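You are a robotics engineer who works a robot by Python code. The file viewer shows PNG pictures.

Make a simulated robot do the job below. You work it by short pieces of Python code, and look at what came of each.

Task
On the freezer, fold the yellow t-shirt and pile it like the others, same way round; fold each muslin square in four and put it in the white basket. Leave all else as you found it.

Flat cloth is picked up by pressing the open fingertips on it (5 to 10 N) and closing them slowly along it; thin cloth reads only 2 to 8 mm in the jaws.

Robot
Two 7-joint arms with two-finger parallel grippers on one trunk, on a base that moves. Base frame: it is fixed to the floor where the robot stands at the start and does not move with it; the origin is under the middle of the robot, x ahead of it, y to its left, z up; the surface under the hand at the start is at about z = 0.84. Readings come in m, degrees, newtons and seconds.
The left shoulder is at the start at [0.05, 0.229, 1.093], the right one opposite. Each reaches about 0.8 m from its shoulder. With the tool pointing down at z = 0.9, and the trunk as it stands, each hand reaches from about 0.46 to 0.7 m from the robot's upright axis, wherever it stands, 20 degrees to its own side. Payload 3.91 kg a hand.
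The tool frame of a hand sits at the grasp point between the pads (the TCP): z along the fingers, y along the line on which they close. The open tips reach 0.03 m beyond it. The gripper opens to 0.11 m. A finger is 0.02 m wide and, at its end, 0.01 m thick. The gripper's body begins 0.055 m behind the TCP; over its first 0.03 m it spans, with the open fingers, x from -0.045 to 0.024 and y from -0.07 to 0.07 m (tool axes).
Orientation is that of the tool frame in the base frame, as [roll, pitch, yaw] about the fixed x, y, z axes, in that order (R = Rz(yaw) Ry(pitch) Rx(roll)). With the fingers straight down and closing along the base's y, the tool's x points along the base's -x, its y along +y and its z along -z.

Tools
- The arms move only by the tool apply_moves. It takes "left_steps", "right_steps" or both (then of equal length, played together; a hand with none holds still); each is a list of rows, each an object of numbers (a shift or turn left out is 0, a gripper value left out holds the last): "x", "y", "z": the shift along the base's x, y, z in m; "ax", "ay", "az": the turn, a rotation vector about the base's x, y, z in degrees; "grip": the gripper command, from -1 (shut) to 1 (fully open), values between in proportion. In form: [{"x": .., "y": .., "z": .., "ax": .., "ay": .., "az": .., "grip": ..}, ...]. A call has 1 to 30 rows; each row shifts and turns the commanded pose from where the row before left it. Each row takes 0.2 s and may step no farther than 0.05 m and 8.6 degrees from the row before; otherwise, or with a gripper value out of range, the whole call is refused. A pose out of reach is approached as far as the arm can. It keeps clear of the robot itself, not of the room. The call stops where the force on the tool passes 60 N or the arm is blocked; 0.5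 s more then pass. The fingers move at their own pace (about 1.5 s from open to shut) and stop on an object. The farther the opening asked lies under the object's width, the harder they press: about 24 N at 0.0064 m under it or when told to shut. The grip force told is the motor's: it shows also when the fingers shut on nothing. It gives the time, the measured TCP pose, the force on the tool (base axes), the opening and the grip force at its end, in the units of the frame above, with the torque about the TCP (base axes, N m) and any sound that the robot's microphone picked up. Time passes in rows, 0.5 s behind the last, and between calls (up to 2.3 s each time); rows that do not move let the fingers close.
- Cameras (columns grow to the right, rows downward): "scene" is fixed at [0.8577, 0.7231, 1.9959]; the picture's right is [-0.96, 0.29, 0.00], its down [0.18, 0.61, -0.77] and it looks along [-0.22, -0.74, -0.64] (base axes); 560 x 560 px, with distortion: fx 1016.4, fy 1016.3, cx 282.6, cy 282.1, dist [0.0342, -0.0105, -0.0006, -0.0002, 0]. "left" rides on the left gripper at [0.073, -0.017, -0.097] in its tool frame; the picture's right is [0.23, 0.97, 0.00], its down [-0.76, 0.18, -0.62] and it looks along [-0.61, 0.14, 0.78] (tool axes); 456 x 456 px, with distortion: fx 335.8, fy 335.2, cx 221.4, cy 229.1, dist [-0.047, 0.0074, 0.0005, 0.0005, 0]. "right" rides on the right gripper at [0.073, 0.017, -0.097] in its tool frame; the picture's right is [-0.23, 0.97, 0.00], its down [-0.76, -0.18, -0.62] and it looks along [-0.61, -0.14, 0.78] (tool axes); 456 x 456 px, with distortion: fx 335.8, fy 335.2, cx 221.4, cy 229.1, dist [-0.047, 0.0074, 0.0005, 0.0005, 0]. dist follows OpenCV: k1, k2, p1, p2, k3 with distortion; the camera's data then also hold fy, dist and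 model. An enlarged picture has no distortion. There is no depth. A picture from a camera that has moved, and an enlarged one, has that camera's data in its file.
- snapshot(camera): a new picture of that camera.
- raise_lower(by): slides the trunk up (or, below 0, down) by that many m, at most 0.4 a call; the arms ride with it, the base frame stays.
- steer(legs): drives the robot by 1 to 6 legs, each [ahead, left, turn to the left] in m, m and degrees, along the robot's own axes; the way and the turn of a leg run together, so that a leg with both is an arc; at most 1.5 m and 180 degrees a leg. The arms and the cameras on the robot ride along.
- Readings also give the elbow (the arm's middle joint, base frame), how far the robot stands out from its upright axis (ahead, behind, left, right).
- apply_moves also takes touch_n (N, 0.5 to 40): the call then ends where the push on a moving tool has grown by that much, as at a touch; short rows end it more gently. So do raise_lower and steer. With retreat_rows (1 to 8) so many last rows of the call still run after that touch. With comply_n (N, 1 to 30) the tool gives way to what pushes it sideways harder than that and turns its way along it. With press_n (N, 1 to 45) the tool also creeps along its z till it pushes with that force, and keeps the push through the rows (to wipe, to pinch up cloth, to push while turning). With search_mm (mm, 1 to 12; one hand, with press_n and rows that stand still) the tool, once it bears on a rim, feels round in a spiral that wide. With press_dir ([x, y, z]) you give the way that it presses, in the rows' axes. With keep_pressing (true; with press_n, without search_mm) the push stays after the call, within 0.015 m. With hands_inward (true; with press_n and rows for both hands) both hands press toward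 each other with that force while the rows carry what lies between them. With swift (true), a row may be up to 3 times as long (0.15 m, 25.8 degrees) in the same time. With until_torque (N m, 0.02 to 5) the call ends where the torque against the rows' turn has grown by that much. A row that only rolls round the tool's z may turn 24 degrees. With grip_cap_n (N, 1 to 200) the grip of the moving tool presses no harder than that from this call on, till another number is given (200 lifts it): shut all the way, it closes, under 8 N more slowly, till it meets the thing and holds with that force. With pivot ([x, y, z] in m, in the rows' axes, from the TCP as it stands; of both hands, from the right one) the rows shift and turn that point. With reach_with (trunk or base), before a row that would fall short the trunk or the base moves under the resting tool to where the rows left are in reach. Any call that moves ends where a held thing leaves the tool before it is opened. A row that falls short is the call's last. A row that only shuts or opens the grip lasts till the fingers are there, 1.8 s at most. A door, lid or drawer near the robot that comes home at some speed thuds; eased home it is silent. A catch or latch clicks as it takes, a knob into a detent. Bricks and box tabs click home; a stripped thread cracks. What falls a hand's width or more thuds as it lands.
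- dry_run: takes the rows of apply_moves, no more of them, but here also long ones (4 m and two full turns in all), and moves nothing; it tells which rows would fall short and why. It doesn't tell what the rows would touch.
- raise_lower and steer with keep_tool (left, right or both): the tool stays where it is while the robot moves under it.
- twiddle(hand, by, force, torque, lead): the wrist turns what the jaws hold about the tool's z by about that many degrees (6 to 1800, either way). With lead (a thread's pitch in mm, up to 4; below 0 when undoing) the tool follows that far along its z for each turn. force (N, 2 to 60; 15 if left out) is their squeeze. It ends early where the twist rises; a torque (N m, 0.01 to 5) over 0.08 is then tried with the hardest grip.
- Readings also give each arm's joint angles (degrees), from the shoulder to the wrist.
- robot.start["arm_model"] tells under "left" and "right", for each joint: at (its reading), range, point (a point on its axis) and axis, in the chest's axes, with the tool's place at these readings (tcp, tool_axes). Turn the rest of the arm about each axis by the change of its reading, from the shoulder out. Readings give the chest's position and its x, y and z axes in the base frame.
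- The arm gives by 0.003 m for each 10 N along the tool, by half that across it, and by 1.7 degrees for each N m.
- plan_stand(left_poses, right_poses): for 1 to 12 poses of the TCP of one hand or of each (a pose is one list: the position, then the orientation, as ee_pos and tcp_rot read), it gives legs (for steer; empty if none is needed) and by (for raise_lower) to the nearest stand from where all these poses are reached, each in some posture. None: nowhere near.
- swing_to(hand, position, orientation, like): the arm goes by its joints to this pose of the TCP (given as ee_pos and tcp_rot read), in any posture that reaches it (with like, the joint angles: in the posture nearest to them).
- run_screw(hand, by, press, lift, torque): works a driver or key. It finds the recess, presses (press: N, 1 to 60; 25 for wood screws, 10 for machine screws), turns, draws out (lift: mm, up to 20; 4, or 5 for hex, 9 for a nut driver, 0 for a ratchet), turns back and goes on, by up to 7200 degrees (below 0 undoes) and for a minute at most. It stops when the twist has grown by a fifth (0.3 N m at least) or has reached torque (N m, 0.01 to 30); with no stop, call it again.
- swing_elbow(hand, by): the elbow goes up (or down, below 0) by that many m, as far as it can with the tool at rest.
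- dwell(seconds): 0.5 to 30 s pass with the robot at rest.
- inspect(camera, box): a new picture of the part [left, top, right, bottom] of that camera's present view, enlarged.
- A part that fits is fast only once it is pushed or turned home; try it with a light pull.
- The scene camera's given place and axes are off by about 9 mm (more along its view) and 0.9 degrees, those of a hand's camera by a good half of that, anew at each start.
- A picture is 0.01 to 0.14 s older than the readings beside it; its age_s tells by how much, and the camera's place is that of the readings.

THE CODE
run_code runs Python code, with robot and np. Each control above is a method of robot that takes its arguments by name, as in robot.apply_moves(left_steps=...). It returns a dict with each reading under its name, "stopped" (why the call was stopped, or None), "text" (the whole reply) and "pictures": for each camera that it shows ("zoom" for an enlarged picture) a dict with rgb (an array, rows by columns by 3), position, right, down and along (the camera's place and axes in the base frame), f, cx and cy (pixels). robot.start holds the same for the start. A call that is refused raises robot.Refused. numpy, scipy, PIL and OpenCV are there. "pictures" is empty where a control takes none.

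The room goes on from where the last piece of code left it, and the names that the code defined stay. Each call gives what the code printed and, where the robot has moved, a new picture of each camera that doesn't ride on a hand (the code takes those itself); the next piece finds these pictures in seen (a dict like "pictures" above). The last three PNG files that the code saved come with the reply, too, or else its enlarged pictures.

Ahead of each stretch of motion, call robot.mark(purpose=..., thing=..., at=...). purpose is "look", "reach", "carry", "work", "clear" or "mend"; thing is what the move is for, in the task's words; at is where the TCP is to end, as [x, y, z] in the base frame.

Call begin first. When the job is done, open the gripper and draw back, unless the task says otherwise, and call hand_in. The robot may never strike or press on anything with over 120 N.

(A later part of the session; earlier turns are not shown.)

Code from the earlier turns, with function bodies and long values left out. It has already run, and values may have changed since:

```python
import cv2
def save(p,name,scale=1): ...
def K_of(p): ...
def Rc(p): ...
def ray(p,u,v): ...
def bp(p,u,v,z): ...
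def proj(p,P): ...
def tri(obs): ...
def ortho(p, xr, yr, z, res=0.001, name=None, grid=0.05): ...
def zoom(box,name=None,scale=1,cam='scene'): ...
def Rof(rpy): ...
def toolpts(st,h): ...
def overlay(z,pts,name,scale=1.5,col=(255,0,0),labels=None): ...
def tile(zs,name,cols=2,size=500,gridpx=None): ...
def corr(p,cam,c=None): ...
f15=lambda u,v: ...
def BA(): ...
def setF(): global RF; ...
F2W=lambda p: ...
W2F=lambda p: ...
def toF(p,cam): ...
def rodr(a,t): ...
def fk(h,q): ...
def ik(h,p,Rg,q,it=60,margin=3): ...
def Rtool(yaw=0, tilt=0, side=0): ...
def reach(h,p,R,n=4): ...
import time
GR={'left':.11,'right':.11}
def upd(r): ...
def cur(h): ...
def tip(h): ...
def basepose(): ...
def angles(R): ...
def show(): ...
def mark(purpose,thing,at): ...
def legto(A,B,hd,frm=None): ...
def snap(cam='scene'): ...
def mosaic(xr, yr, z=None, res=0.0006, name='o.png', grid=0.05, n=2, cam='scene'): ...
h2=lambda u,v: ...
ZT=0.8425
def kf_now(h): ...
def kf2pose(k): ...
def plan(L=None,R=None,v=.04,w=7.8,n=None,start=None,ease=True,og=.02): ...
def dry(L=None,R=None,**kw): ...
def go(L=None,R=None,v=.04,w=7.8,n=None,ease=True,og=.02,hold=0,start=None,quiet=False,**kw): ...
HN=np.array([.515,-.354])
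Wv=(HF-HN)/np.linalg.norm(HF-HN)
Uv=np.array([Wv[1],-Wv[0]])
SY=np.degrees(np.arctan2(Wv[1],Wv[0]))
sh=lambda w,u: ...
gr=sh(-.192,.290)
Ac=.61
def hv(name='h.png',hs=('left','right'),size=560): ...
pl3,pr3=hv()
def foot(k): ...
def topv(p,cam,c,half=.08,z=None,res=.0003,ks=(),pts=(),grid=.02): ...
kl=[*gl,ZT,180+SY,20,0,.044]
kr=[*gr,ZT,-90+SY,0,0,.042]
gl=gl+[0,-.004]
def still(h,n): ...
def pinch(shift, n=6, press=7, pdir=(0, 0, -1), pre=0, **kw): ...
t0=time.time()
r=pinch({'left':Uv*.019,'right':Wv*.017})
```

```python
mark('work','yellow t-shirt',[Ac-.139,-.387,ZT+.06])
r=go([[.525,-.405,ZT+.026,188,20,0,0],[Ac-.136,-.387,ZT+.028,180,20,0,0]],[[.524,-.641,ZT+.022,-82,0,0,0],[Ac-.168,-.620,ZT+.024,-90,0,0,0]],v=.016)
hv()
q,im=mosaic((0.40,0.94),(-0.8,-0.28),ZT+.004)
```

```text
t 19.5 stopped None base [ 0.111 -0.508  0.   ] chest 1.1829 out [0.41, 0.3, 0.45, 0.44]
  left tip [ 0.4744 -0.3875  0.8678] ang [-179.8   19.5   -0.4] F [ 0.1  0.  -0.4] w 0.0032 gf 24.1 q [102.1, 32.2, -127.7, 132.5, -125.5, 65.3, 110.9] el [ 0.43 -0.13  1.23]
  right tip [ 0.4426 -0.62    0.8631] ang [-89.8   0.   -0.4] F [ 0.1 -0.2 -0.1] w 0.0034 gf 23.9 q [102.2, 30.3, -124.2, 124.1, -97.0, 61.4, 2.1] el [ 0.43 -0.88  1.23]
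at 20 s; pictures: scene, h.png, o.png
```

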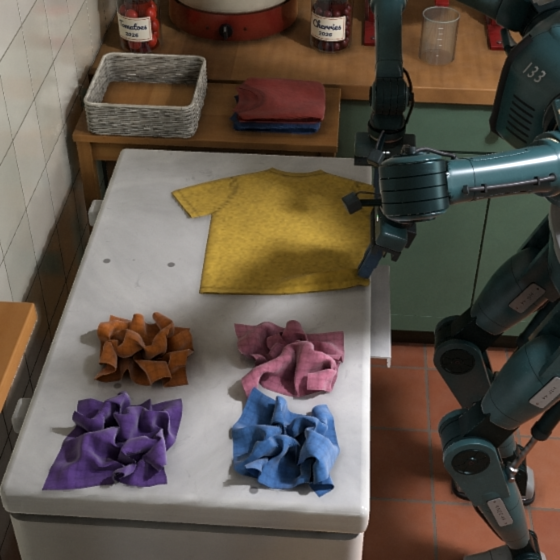

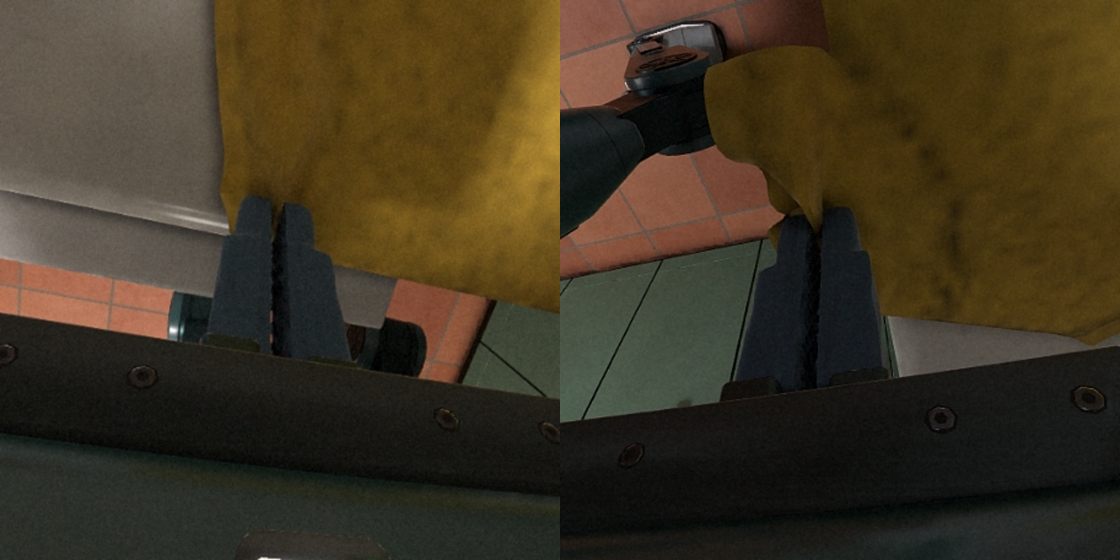

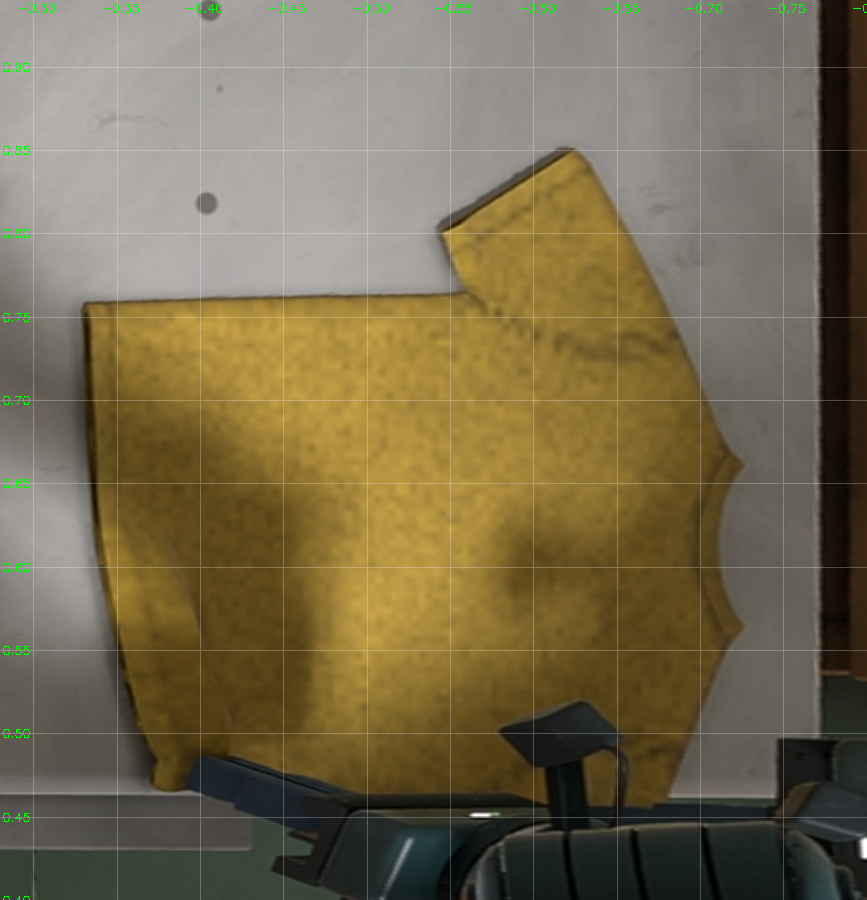

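```python
Af=.526
Ls=[];Rs=[]
for a,tl,tr_ in((50,8,-4),(90,-8,-11),(130,-24,-19),(166,-35,-25)):
    c,s_=np.cos(np.radians(a)),np.sin(np.radians(a))
    Ls.append([Af-.054*c,-.387,ZT+.014+.048*s_,180,tl,0,0])
    Rs.append([Af-.085*c,-.620,ZT+.008+.074*s_,-90,tr_,0,0])
Rs[-1][2]=ZT+.022;Ls[-1][2]=ZT+.024
mark('work','yellow t-shirt',[.578,-.387,ZT+.05])
r=go(Ls,Rs,v=.02,w=6)
hv()
zoom([160,140,380,360],'a.png',1.6)
```

```text
t 22.7 stopped None base [ 0.111 -0.508  0.   ] chest 1.1832 out [0.65, 0.3, 0.35, 0.35]
  left tip [ 0.5779 -0.3867  0.8658] ang [179.4 -35.    0.5] F [-0.4  0.1  0.6] w 0.0032 gf 23.7 q [86.3, 11.4, -115.5, 50.1, -55.4, 96.9, 33.4] el [ 0.47 -0.24  1.16]
  right tip [ 0.6086 -0.6201  0.8646] ang [-90.3 -24.9   0.1] F [-0.   0.1 -0.4] w 0.0034 gf 24.2 q [87.7, 11.6, -113.4, 52.4, -61.3, 89.7, -53.7] el [ 0.47 -0.78  1.16]
at 23 s; pictures: scene, h.png, a.png
```

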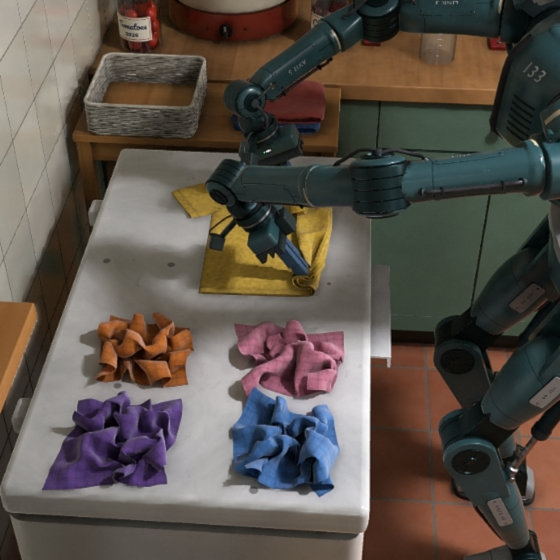

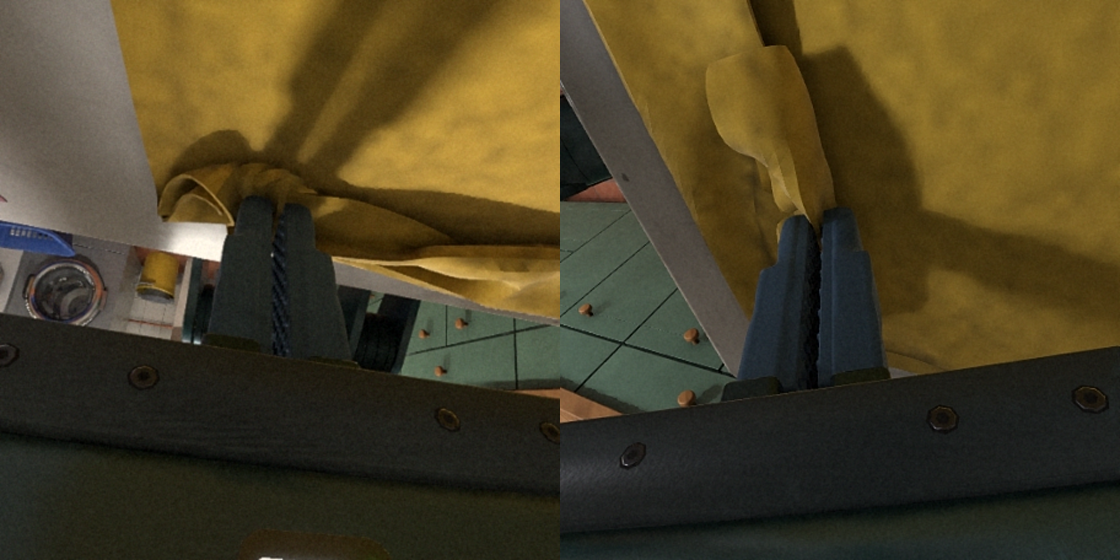

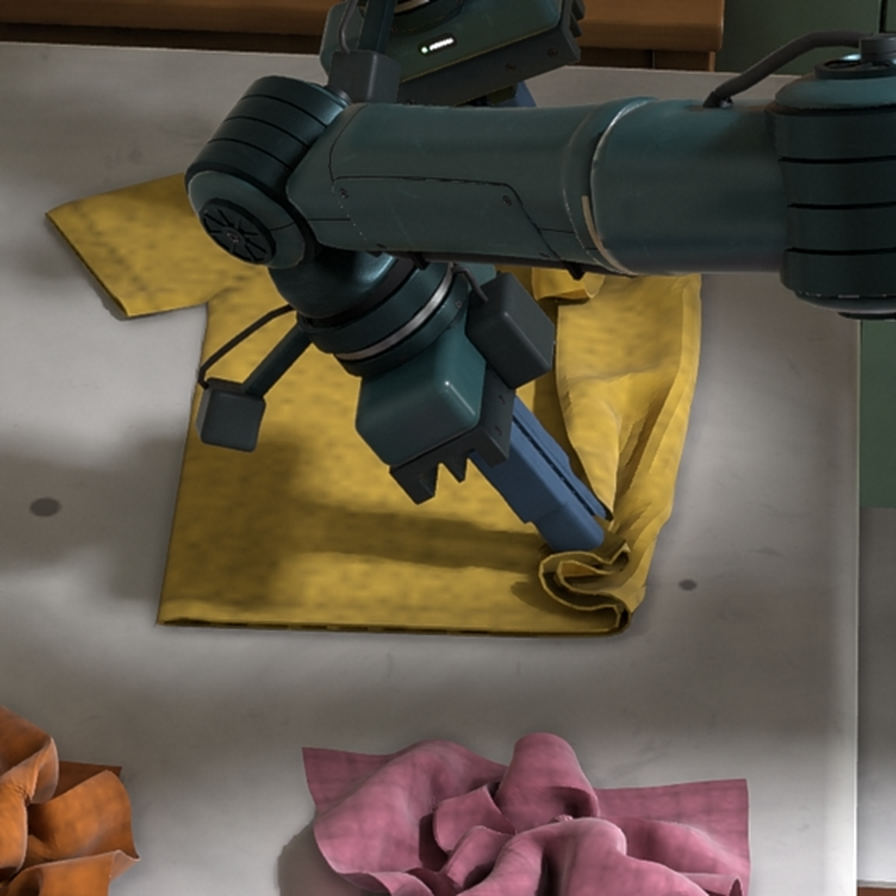

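```python
q,im=mosaic((0.46,0.80),(-0.76,-0.30),ZT+.010,res=.0005)
```

```text
at 23 s; pictures: o.png
```

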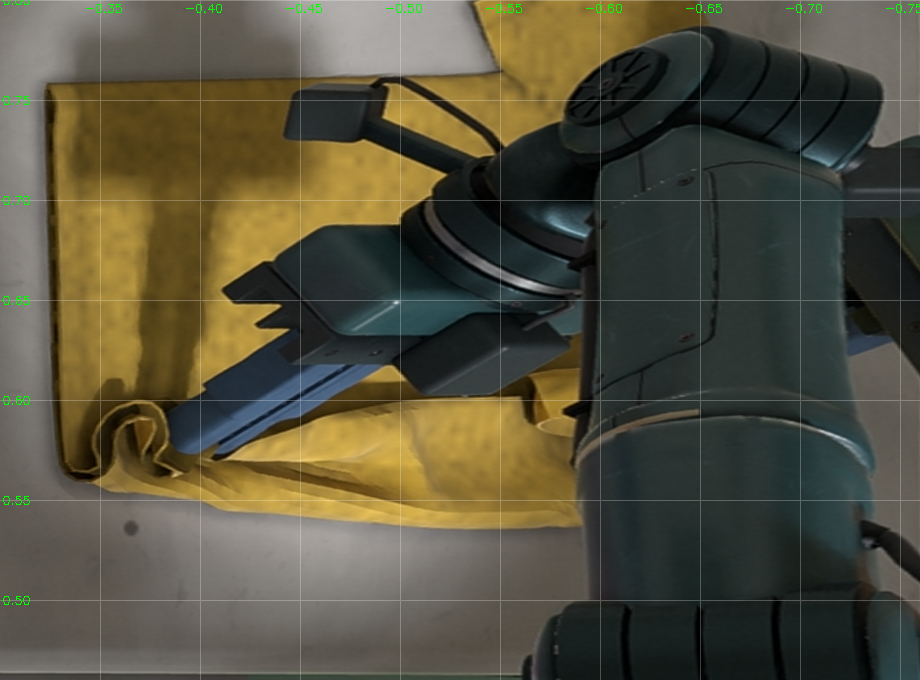

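```python
mark('mend','yellow t-shirt',[.545,-.387,ZT+.055])
r=go([[.556,-.387,ZT+.046,180,-38,0,0],[.538,-.387,ZT+.045,180,-40,0,0],[.541,-.387,ZT+.030,180,-40,0,0]],
     [[.598,-.620,ZT+.036,-90,-26,0,0],[.590,-.620,ZT+.035,-90,-27,0,0],[.592,-.620,ZT+.022,-90,-28,0,0]],v=.012,w=6)
hv()
q,im=mosaic((0.46,0.80),(-0.76,-0.30),ZT+.010,res=.0005)
zoom([270,230,350,310],'a.png',1.2)
```

```text
t 24.4 stopped None base [ 0.111 -0.508  0.   ] chest 1.1858 out [0.64, 0.3, 0.37, 0.35]
  left tip [ 0.542  -0.3866  0.8732] ang [-179.6  -39.8   -0.2] F [-0.1  0.4  0.5] w 0.0032 gf 23.6 q [86.6, 15.6, -114.9, 59.2, -53.2, 97.1, 38.5] el [ 0.46 -0.21  1.16]
  right tip [ 0.5914 -0.6197  0.8647] ang [-89.9 -28.   -0.3] F [ 0.  -0.1 -0.1] w 0.0034 gf 23.8 q [87.7, 12.0, -114.7, 54.5, -59.1, 90.5, -53.1] el [ 0.47 -0.79  1.16]
at 24 s; pictures: scene, h.png, o.png, a.png
```

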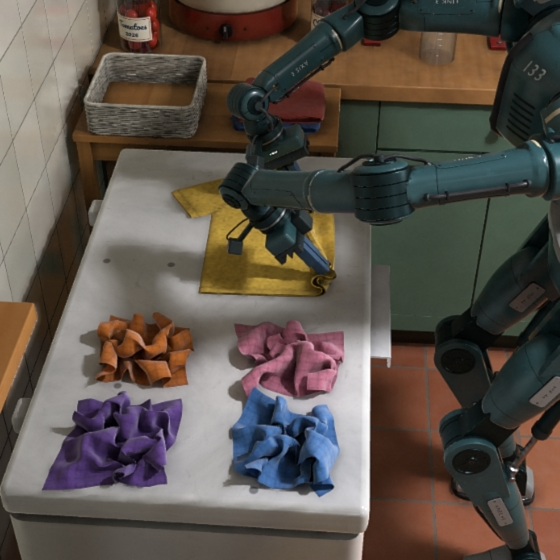

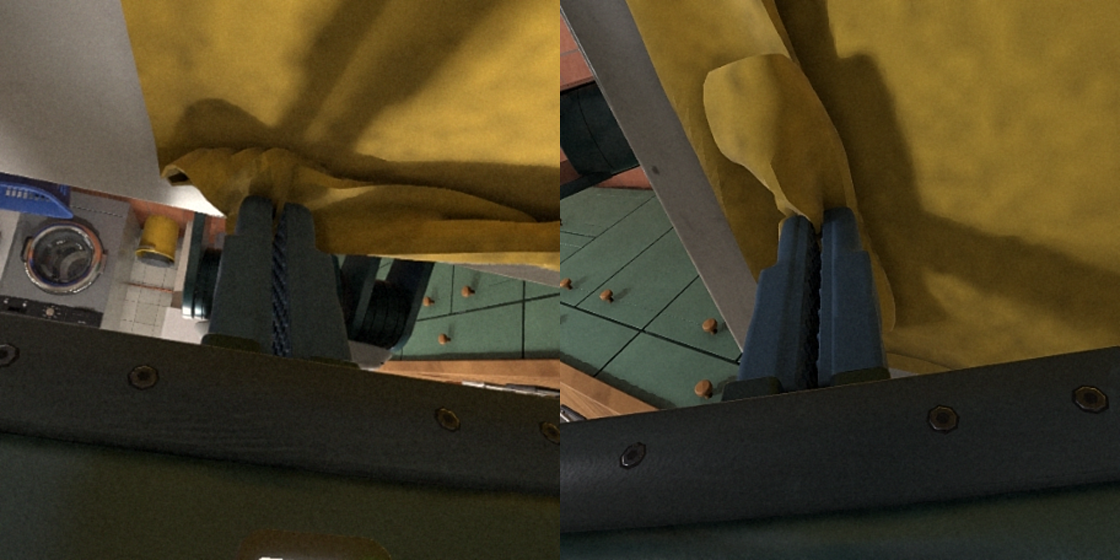

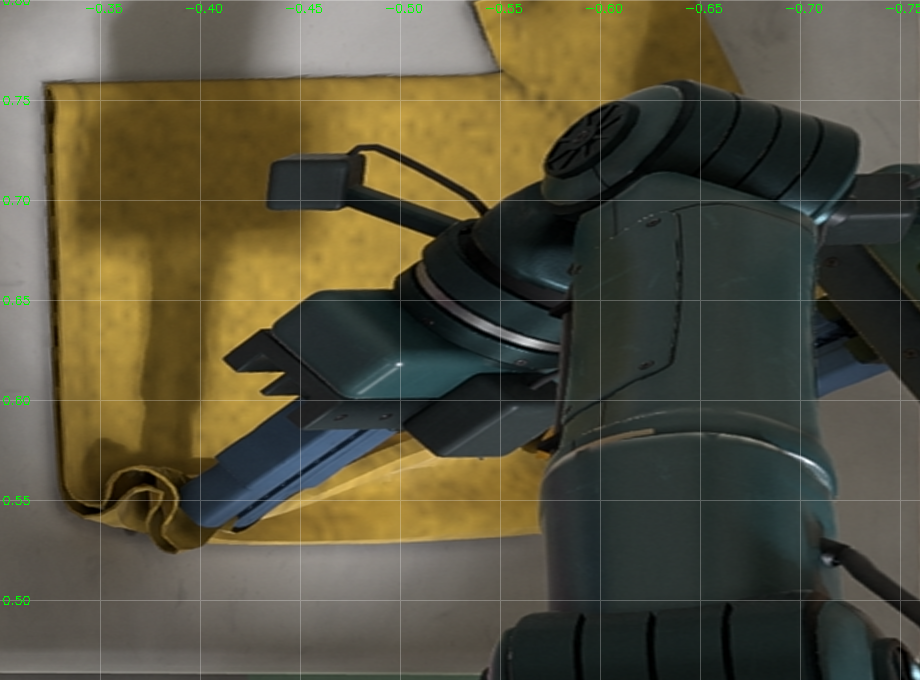

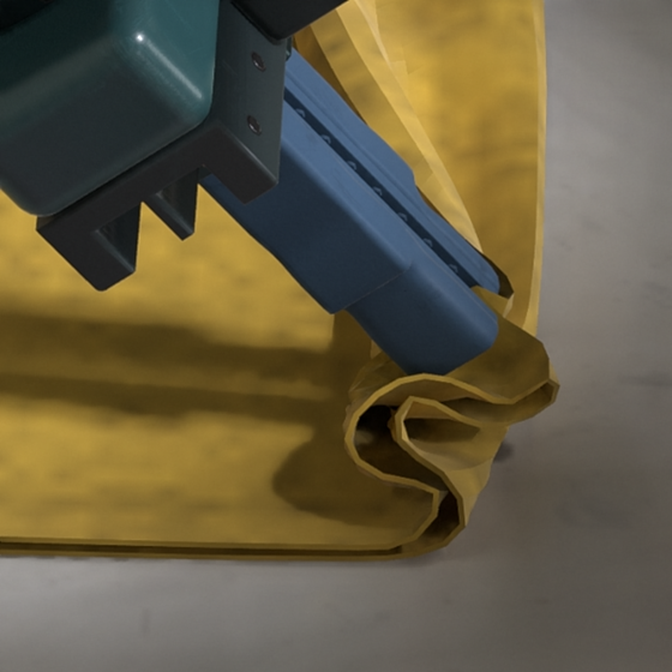

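```python
mark('clear','yellow t-shirt',[.68,-.37,ZT+.15])
r=go([[.548,-.378,ZT+.028,180,-38,0,.030],[.575,-.375,ZT+.026,180,-30,0,.040],[.62,-.375,ZT+.05,180,-15,0,.04],[.68,-.37,ZT+.12,180,5,0,.04]],
     [[.604,-.620,ZT+.022,-90,-24,0,.028],[.640,-.620,ZT+.020,-90,-12,0,.03],[.685,-.620,ZT+.035,-90,-4,0,.034],[.71,-.62,ZT+.12,-90,0,0,.04]],v=.025,w=7,og=.012)
hv()
q,im=mosaic((0.46,0.88),(-0.76,-0.30),ZT+.010,res=.0005)
zoom([180,150,370,310],'a.png',1.6)
```

```text
t 27.1 stopped None base [ 0.111 -0.508  0.   ] chest 1.1829 out [0.66, 0.3, 0.41, 0.35]
  left tip [ 0.6793 -0.3701  0.9622] ang [179.8   4.7  -0. ] F [ 0.4  0.4 -0.1] w 0.0407 gf 0.1 q [105.7, 23.5, -116.5, 75.5, -73.9, 71.6, 46.8] el [ 0.45 -0.17  1.25]
  right tip [ 0.7102 -0.6206  0.9626] ang [-90.   -0.3   0.3] F [-0.1 -0.1 -0.3] w 0.0407 gf 0.0 q [100.6, 12.3, -113.8, 53.9, -68.2, 79.3, -52.7] el [ 0.46 -0.79  1.23]
at 27 s; pictures: scene, h.png, o.png, a.png
```

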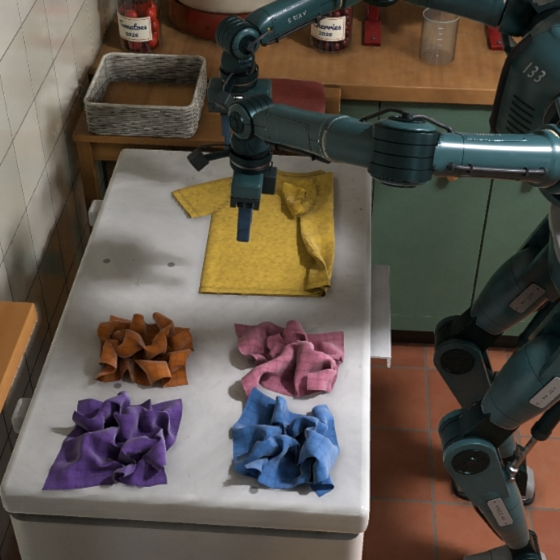

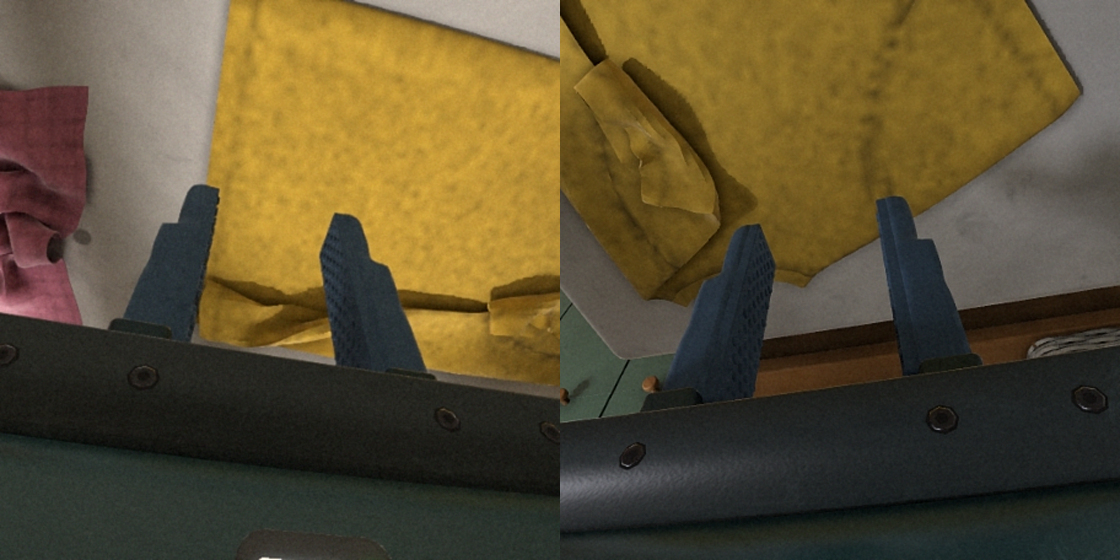

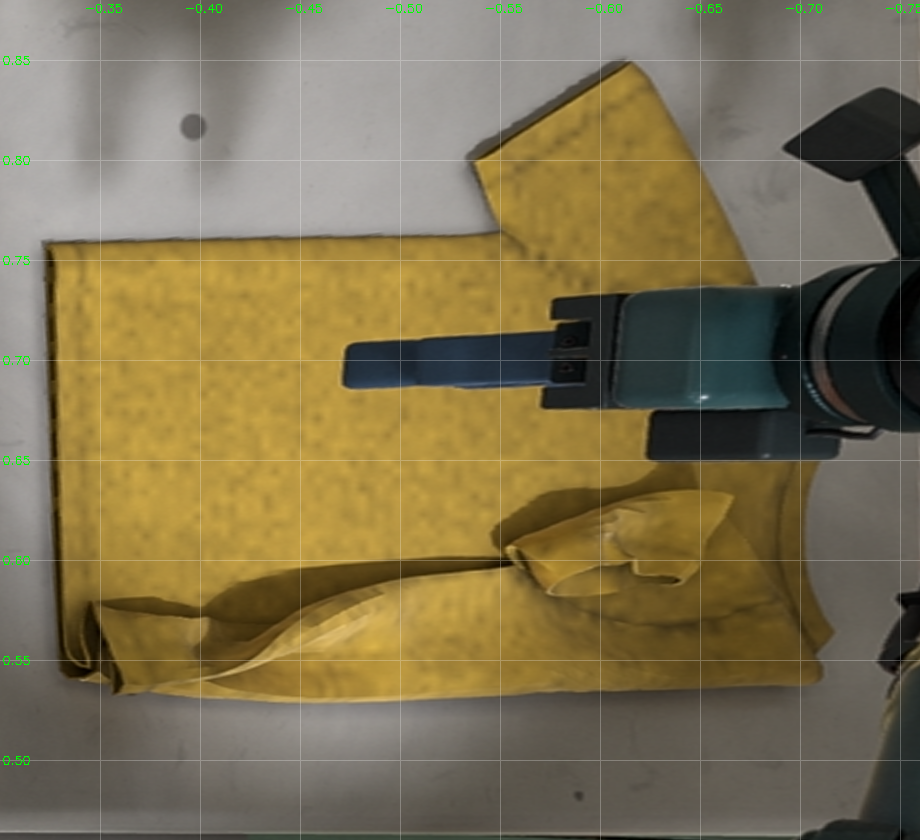

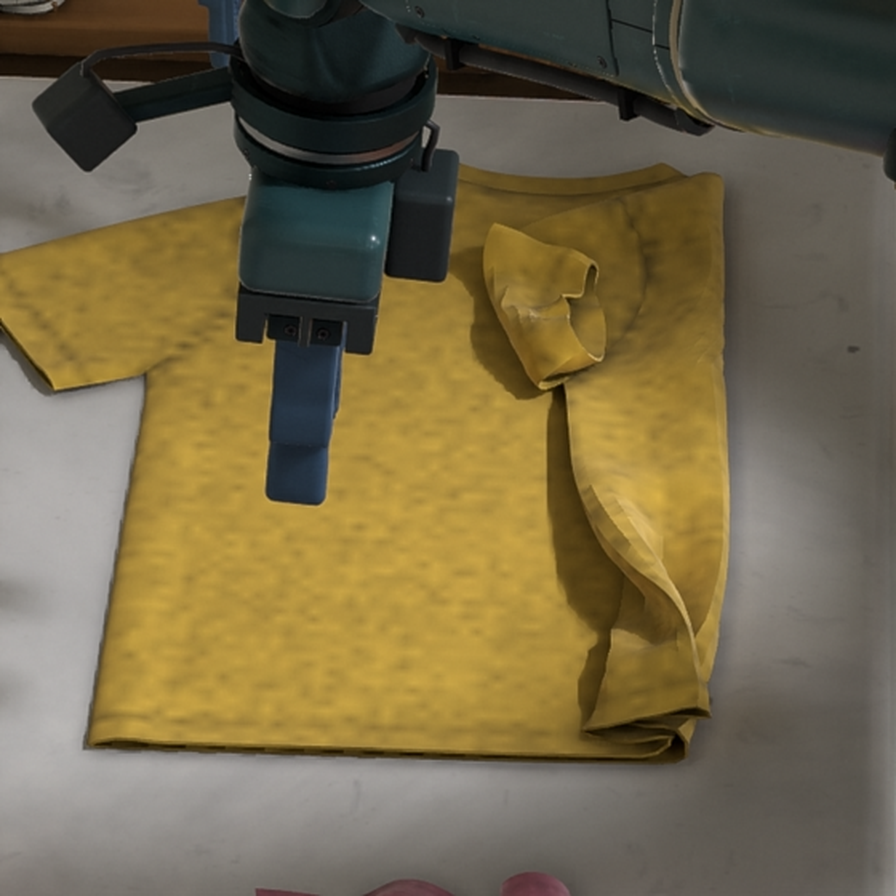

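```python
a1=zoom([280,235,350,305]);a2=zoom([270,165,340,235])
b1=zoom([150,180,310,340],cam='left');b2=zoom([0,30,170,200],cam='right')
tile([a1,a2,b1,b2],'a.png',size=560)
```

```text
at 27 s; pictures: a.png
```

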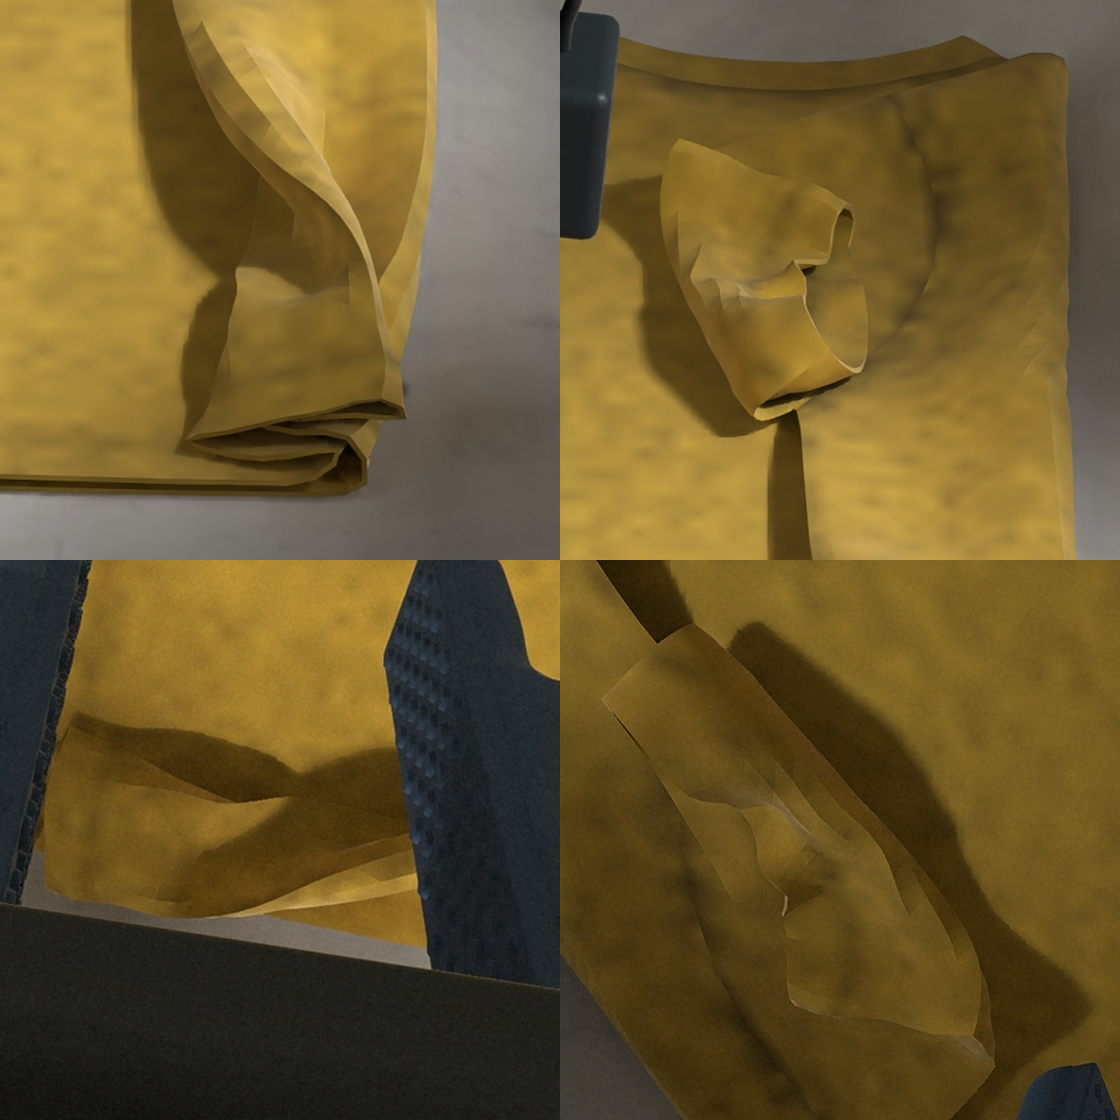

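```python
k=456/560
def T2(s,uvs,hp,cam,uvh,kk=456/560):
    X,e=tri([(toF(s,'scene'),*uvs),(toF(hp,cam),uvh[0]*kk,uvh[1]*kk)]); return np.r_[X[:2],X[2]-ZT,e[0]].round(4)
print('hem corner',T2(a1,(405,418),b1,'left',(48,329)))
print('hem fold',T2(a1,(188,440),b1,'left',(70,168)))
print('sleeve tip',T2(a2,(290,207),b2,'right',(233,442)))
print('cuff low',T2(a2,(300,370),b2,'right',(43,140)))
print('cuff mid',T2(a2,(235,260),b2,'right',(225,340)))
print('fold end',T2(a2,(120,139),b2,'right',(435,505)))
print('fold end2',T2(a2,(195,415),b2,'right',(133,62)))
```

```text
hem corner [ 0.5299 -0.3501  0.0187  0.0039]
hem fold [ 0.5763 -0.3488  0.0097  0.0036]
sleeve tip [ 5.880e-01 -6.333e-01  1.520e-02  2.000e-04]
cuff low [ 0.5836 -0.5635  0.0165  0.0013]
cuff mid [ 6.000e-01 -6.091e-01  1.620e-02  4.000e-04]
fold end [ 0.6302 -0.66    0.0152  0.0012]
fold end2 [ 6.068e-01 -5.549e-01  9.300e-03  2.000e-04]
at 27 s; pictures: none, as the robot has not moved
```

```python
mark('mend','yellow t-shirt',[.60,-.32,ZT+.05])
r=go([[.56,-.47,ZT+.06,180,5,0,0],[.546,-.478,ZT+.019,180,8,0,0]],[[.64,-.68,ZT+.13,-90,0,0,.01],[.60,-.69,ZT+.13,-90,0,0,0]],v=.035,quiet=True)
r=go([[.558,-.447,ZT+.018,180,8,0,0],[.571,-.40,ZT+.018,180,8,0,0],[.584,-.355,ZT+.018,180,8,0,0],[.605,-.325,ZT+.02,180,8,0,0],[.65,-.32,ZT+.09,180,8,0,.02]],None,v=.016)
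hv()
zoom([230,150,370,310],'a.png',1.6)
```

```text
t 32.9 stopped None base [ 0.111 -0.508  0.   ] chest 1.1841 out [0.62, 0.3, 0.46, 0.47]
  left tip [ 0.6506 -0.3203  0.9326] ang [ 1.798e+02  8.100e+00 -1.000e-01] F [ 0.1  0.3 -0.3] w 0.02 gf 0.1 q [106.9, 34.4, -121.0, 89.8, -81.8, 64.1, 51.4] el [ 0.42 -0.12  1.25]
  right tip [ 0.6004 -0.6897  0.9723] ang [-89.8  -0.1   0.2] F [ 0.1  0.  -0.1] w 0.0 gf 18.7 q [111.2, 36.2, -118.2, 95.0, -73.6, 73.9, -38.1] el [ 0.41 -0.91  1.27]
at 33 s; pictures: scene, h.png, a.png
```

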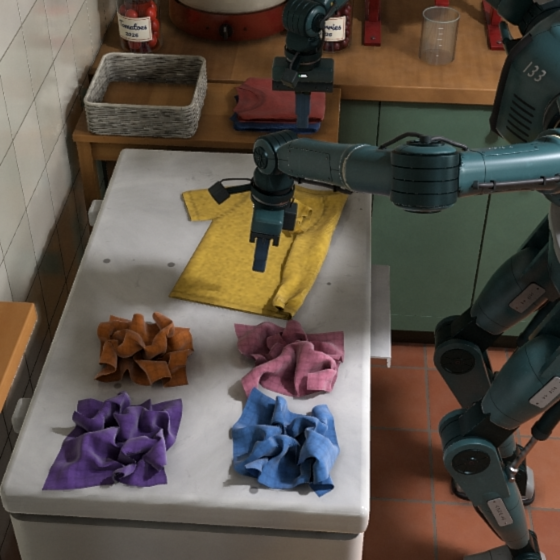

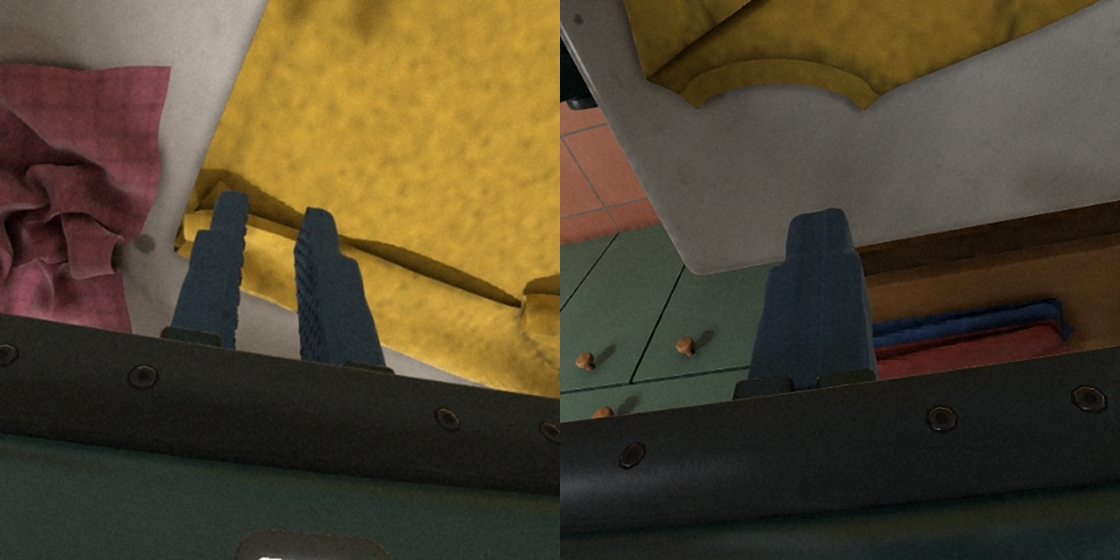

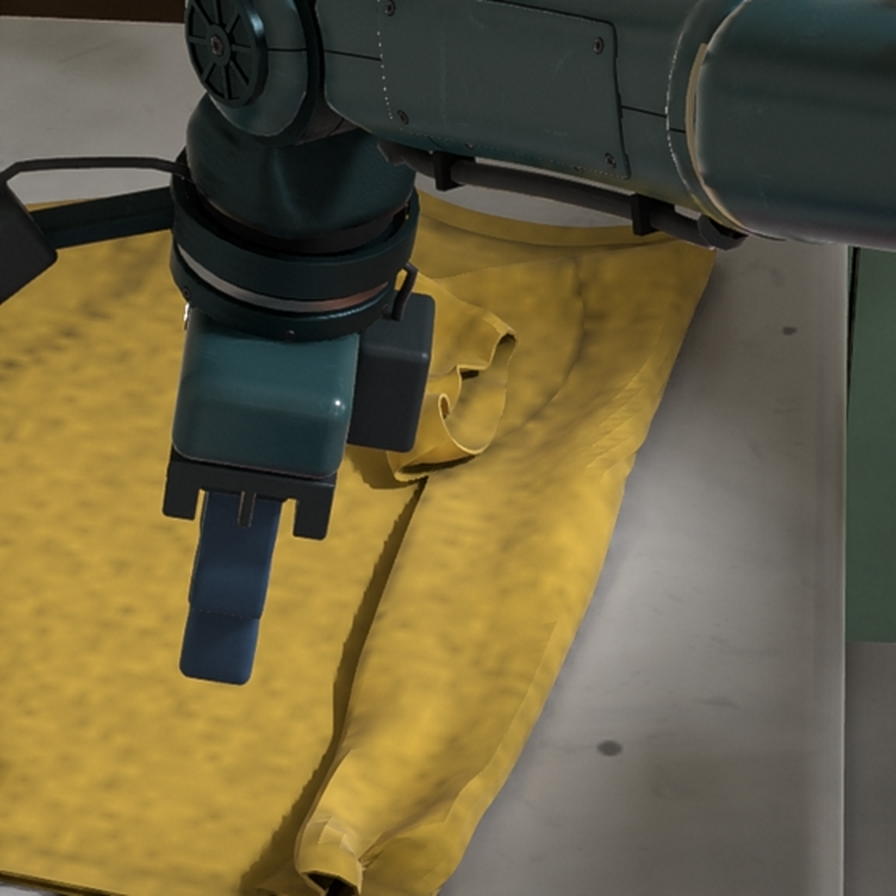

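```python
q,im=mosaic((0.46,0.90),(-0.72,-0.22),ZT+.006,res=.0005)
a1=zoom([255,260,325,330]);b1=zoom([120,110,280,270],cam='left')
tile([a1,b1],'a.png',size=560)
```

```text
at 33 s; pictures: o.png, a.png
```

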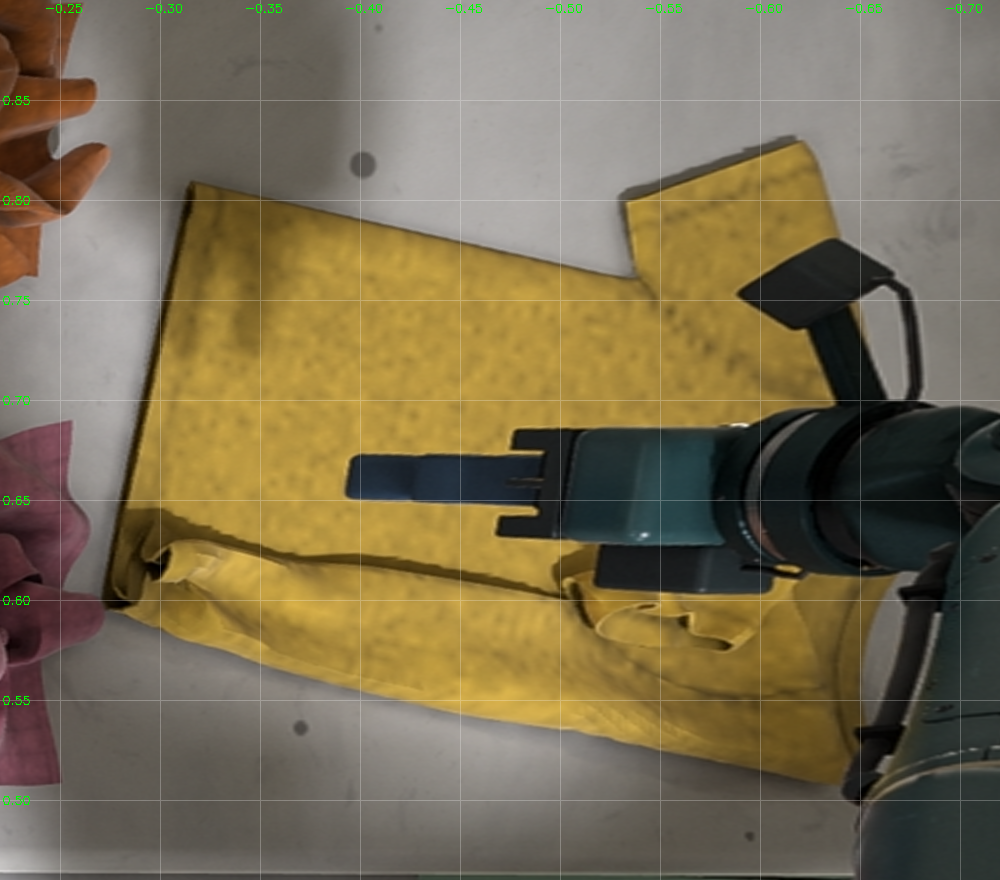

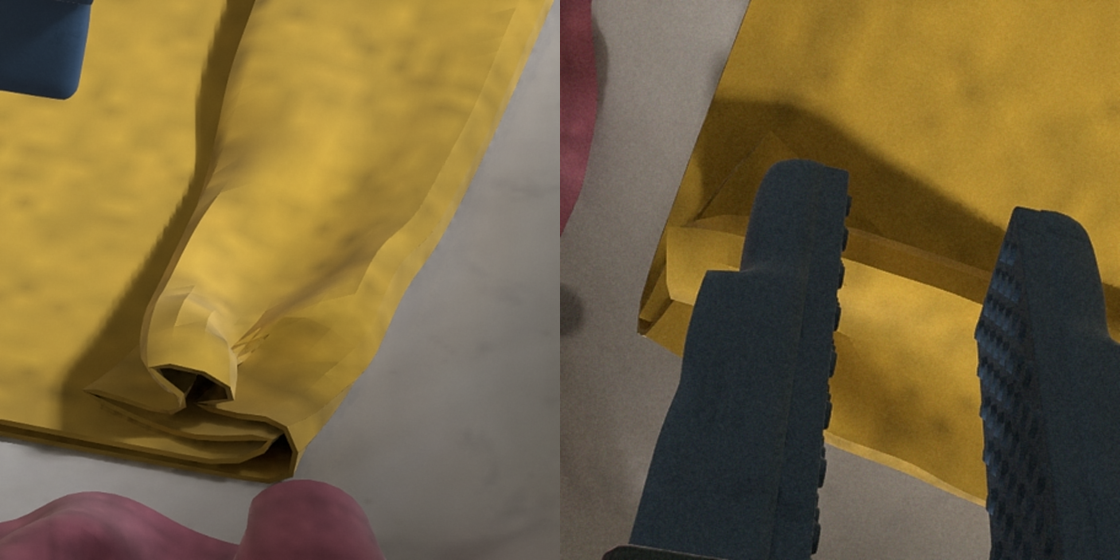

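```python
HF=np.array([.808,-.316]);SY=-12.1;Wv=np.array([np.cos(np.radians(SY)),np.sin(np.radians(SY))]);Uv=np.array([Wv[1],-Wv[0]]);HC=HF-.15*Wv
a=np.array([.552,-.548])
mark('mend','yellow t-shirt',[*a,ZT+.04])
r=go(None,[[.56,-.57,ZT+.06,-100,0,0,.004],[*a,ZT+.014,-90+SY,0,0,.004]],v=.035)
def spread(h,d,o1,n=8,press=3,pre=3,pdir=(0,0,-1)):
    o=GR[h];dw=F2W([d[0],d[1],0])/n
    rows=still(h,pre)+[dict(x=float(dw[0]),y=float(dw[1]),grip=float((o+(o1-o)*(i+1)/n)/.055-1)) for i in range(n)]
    GR[h]=o1
    r=upd(robot.apply_moves(**{h+'_steps':rows},press_n=press,press_dir=[float(x) for x in F2W(pdir)])); show()
    if r['stopped']: print(r['text'])
    return r
r=spread('right',Wv*.053,.11,n=9,press=2.5)
hv()
zoom([200,150,370,320],'a.png',1.6)
```

```text
t 34.8 stopped None base [ 0.111 -0.508  0.   ] chest 1.1826 out [0.62, 0.3, 0.46, 0.35]
  left tip [ 0.6506 -0.3204  0.9325] ang [ 1.798e+02  8.100e+00 -1.000e-01] F [0.2 0.3 0. ] w 0.02 gf 0.1 q [107.0, 34.4, -121.0, 89.8, -81.7, 64.2, 51.4] el [ 0.42 -0.12  1.25]
  right tip [ 0.5515 -0.5478  0.8567] ang [-102.2    0.2   -0.4] F [ 0.2 -0.2  0. ] w 0.004 gf 0.1 q [99.4, 13.6, -121.7, 93.7, -81.9, 60.6, -2.4] el [ 0.46 -0.8   1.22]
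t 37.7 stopped None base [ 0.111 -0.508  0.   ] chest 1.1826 out [0.62, 0.3, 0.46, 0.35]
  left tip [ 0.6501 -0.3204  0.9326] ang [ 1.798e+02  8.100e+00 -1.000e-01] F [0.1 0.1 0. ] w 0.02 gf 0.1 q [107.0, 34.4, -121.0, 89.9, -81.8, 64.2, 51.4] el [ 0.42 -0.12  1.25]
  right tip [ 0.6023 -0.5594  0.8504] ang [-102.2    0.    -0.3] F [-1.  -0.3  2.9] w 0.1096 gf 0.0 q [95.9, 12.8, -120.1, 81.1, -78.9, 63.0, -13.7] el [ 0.47 -0.79  1.2 ]
at 38 s; pictures: scene, h.png, a.png
```

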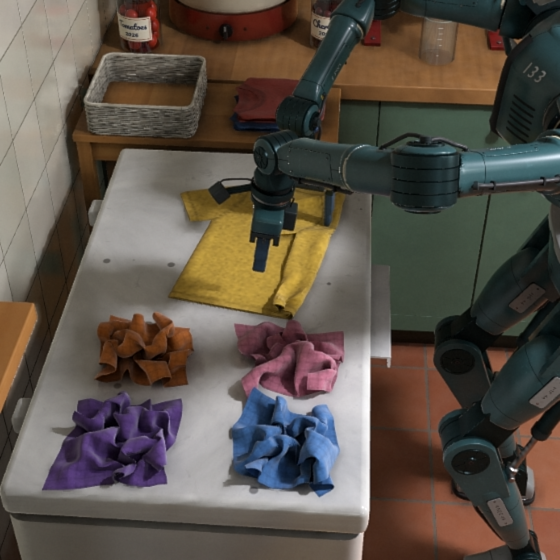

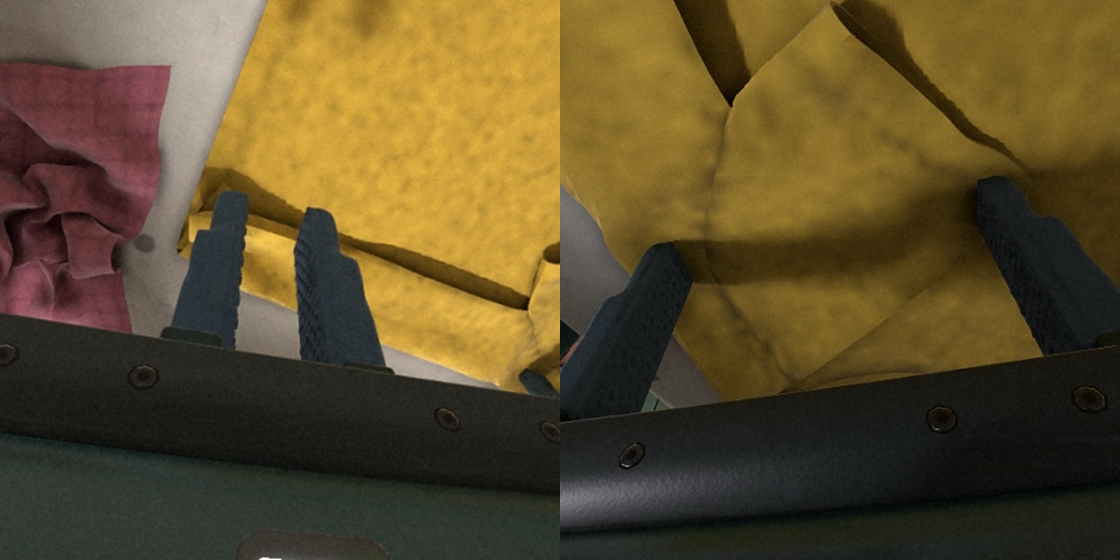

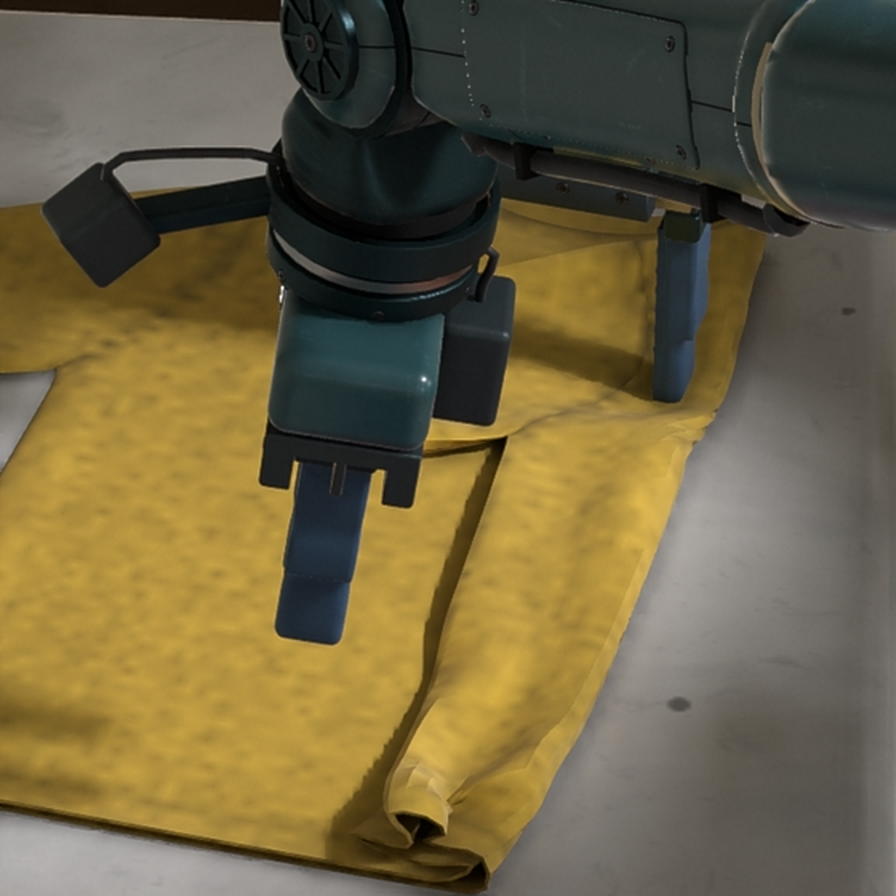

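```python
a=np.array([.598,-.293])
mark('mend','yellow t-shirt',[*a,ZT+.04])
r=go([[.635,-.31,ZT+.085,205,5,0,.01],[.602,-.296,ZT+.05,255,0,0,.004],[*a,ZT+.02,270+SY,0,0,.004]],
     [[.603,-.56,ZT+.04,-102,0,0,.11],[.66,-.59,ZT+.08,-102,0,0,.06],[.70,-.605,ZT+.08,-102,0,0,.035]],v=.035)
r=spread('left',Wv*.036,.076,n=7,press=2.5,pre=4)
hv()
zoom([240,250,330,340],'a.png',1.2)
```

```text
t 40.6 stopped None base [ 0.111 -0.508  0.   ] chest 1.1829 out [0.65, 0.3, 0.48, 0.34]
  left tip [ 0.5983 -0.2929  0.8616] ang [-1.02e+02 -1.00e-01  0.00e+00] F [ 0.   0.  -0.2] w 0.004 gf 0.0 q [101.7, 38.0, -125.9, 93.2, -81.1, 61.3, 128.0] el [ 0.41 -0.1   1.22]
  right tip [ 0.7    -0.6049  0.9215] ang [-101.9    0.    -0. ] F [-0.3 -0.1 -0.3] w 0.0351 gf 0.1 q [96.7, 11.5, -113.7, 56.5, -71.7, 75.5, -36.9] el [ 0.47 -0.78  1.21]
t 43.3 stopped None base [ 0.111 -0.508  0.   ] chest 1.1828 out [0.65, 0.3, 0.46, 0.35]
  left tip [ 0.6333 -0.3004  0.8547] ang [-1.021e+02  1.000e-01 -0.000e+00] F [-0.6  0.6  2.6] w 0.0763 gf 0.0 q [98.2, 33.0, -123.6, 82.9, -78.4, 62.2, 122.9] el [ 0.43 -0.12  1.21]
  right tip [ 0.6998 -0.605   0.9217] ang [-1.019e+02  2.000e-01 -1.000e-01] F [-0.2  0.  -0.2] w 0.0351 gf 0.0 q [96.8, 11.6, -113.8, 56.7, -71.9, 75.3, -36.7] el [ 0.47 -0.78  1.21]
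at 43 s; pictures: scene, h.png, a.png
```

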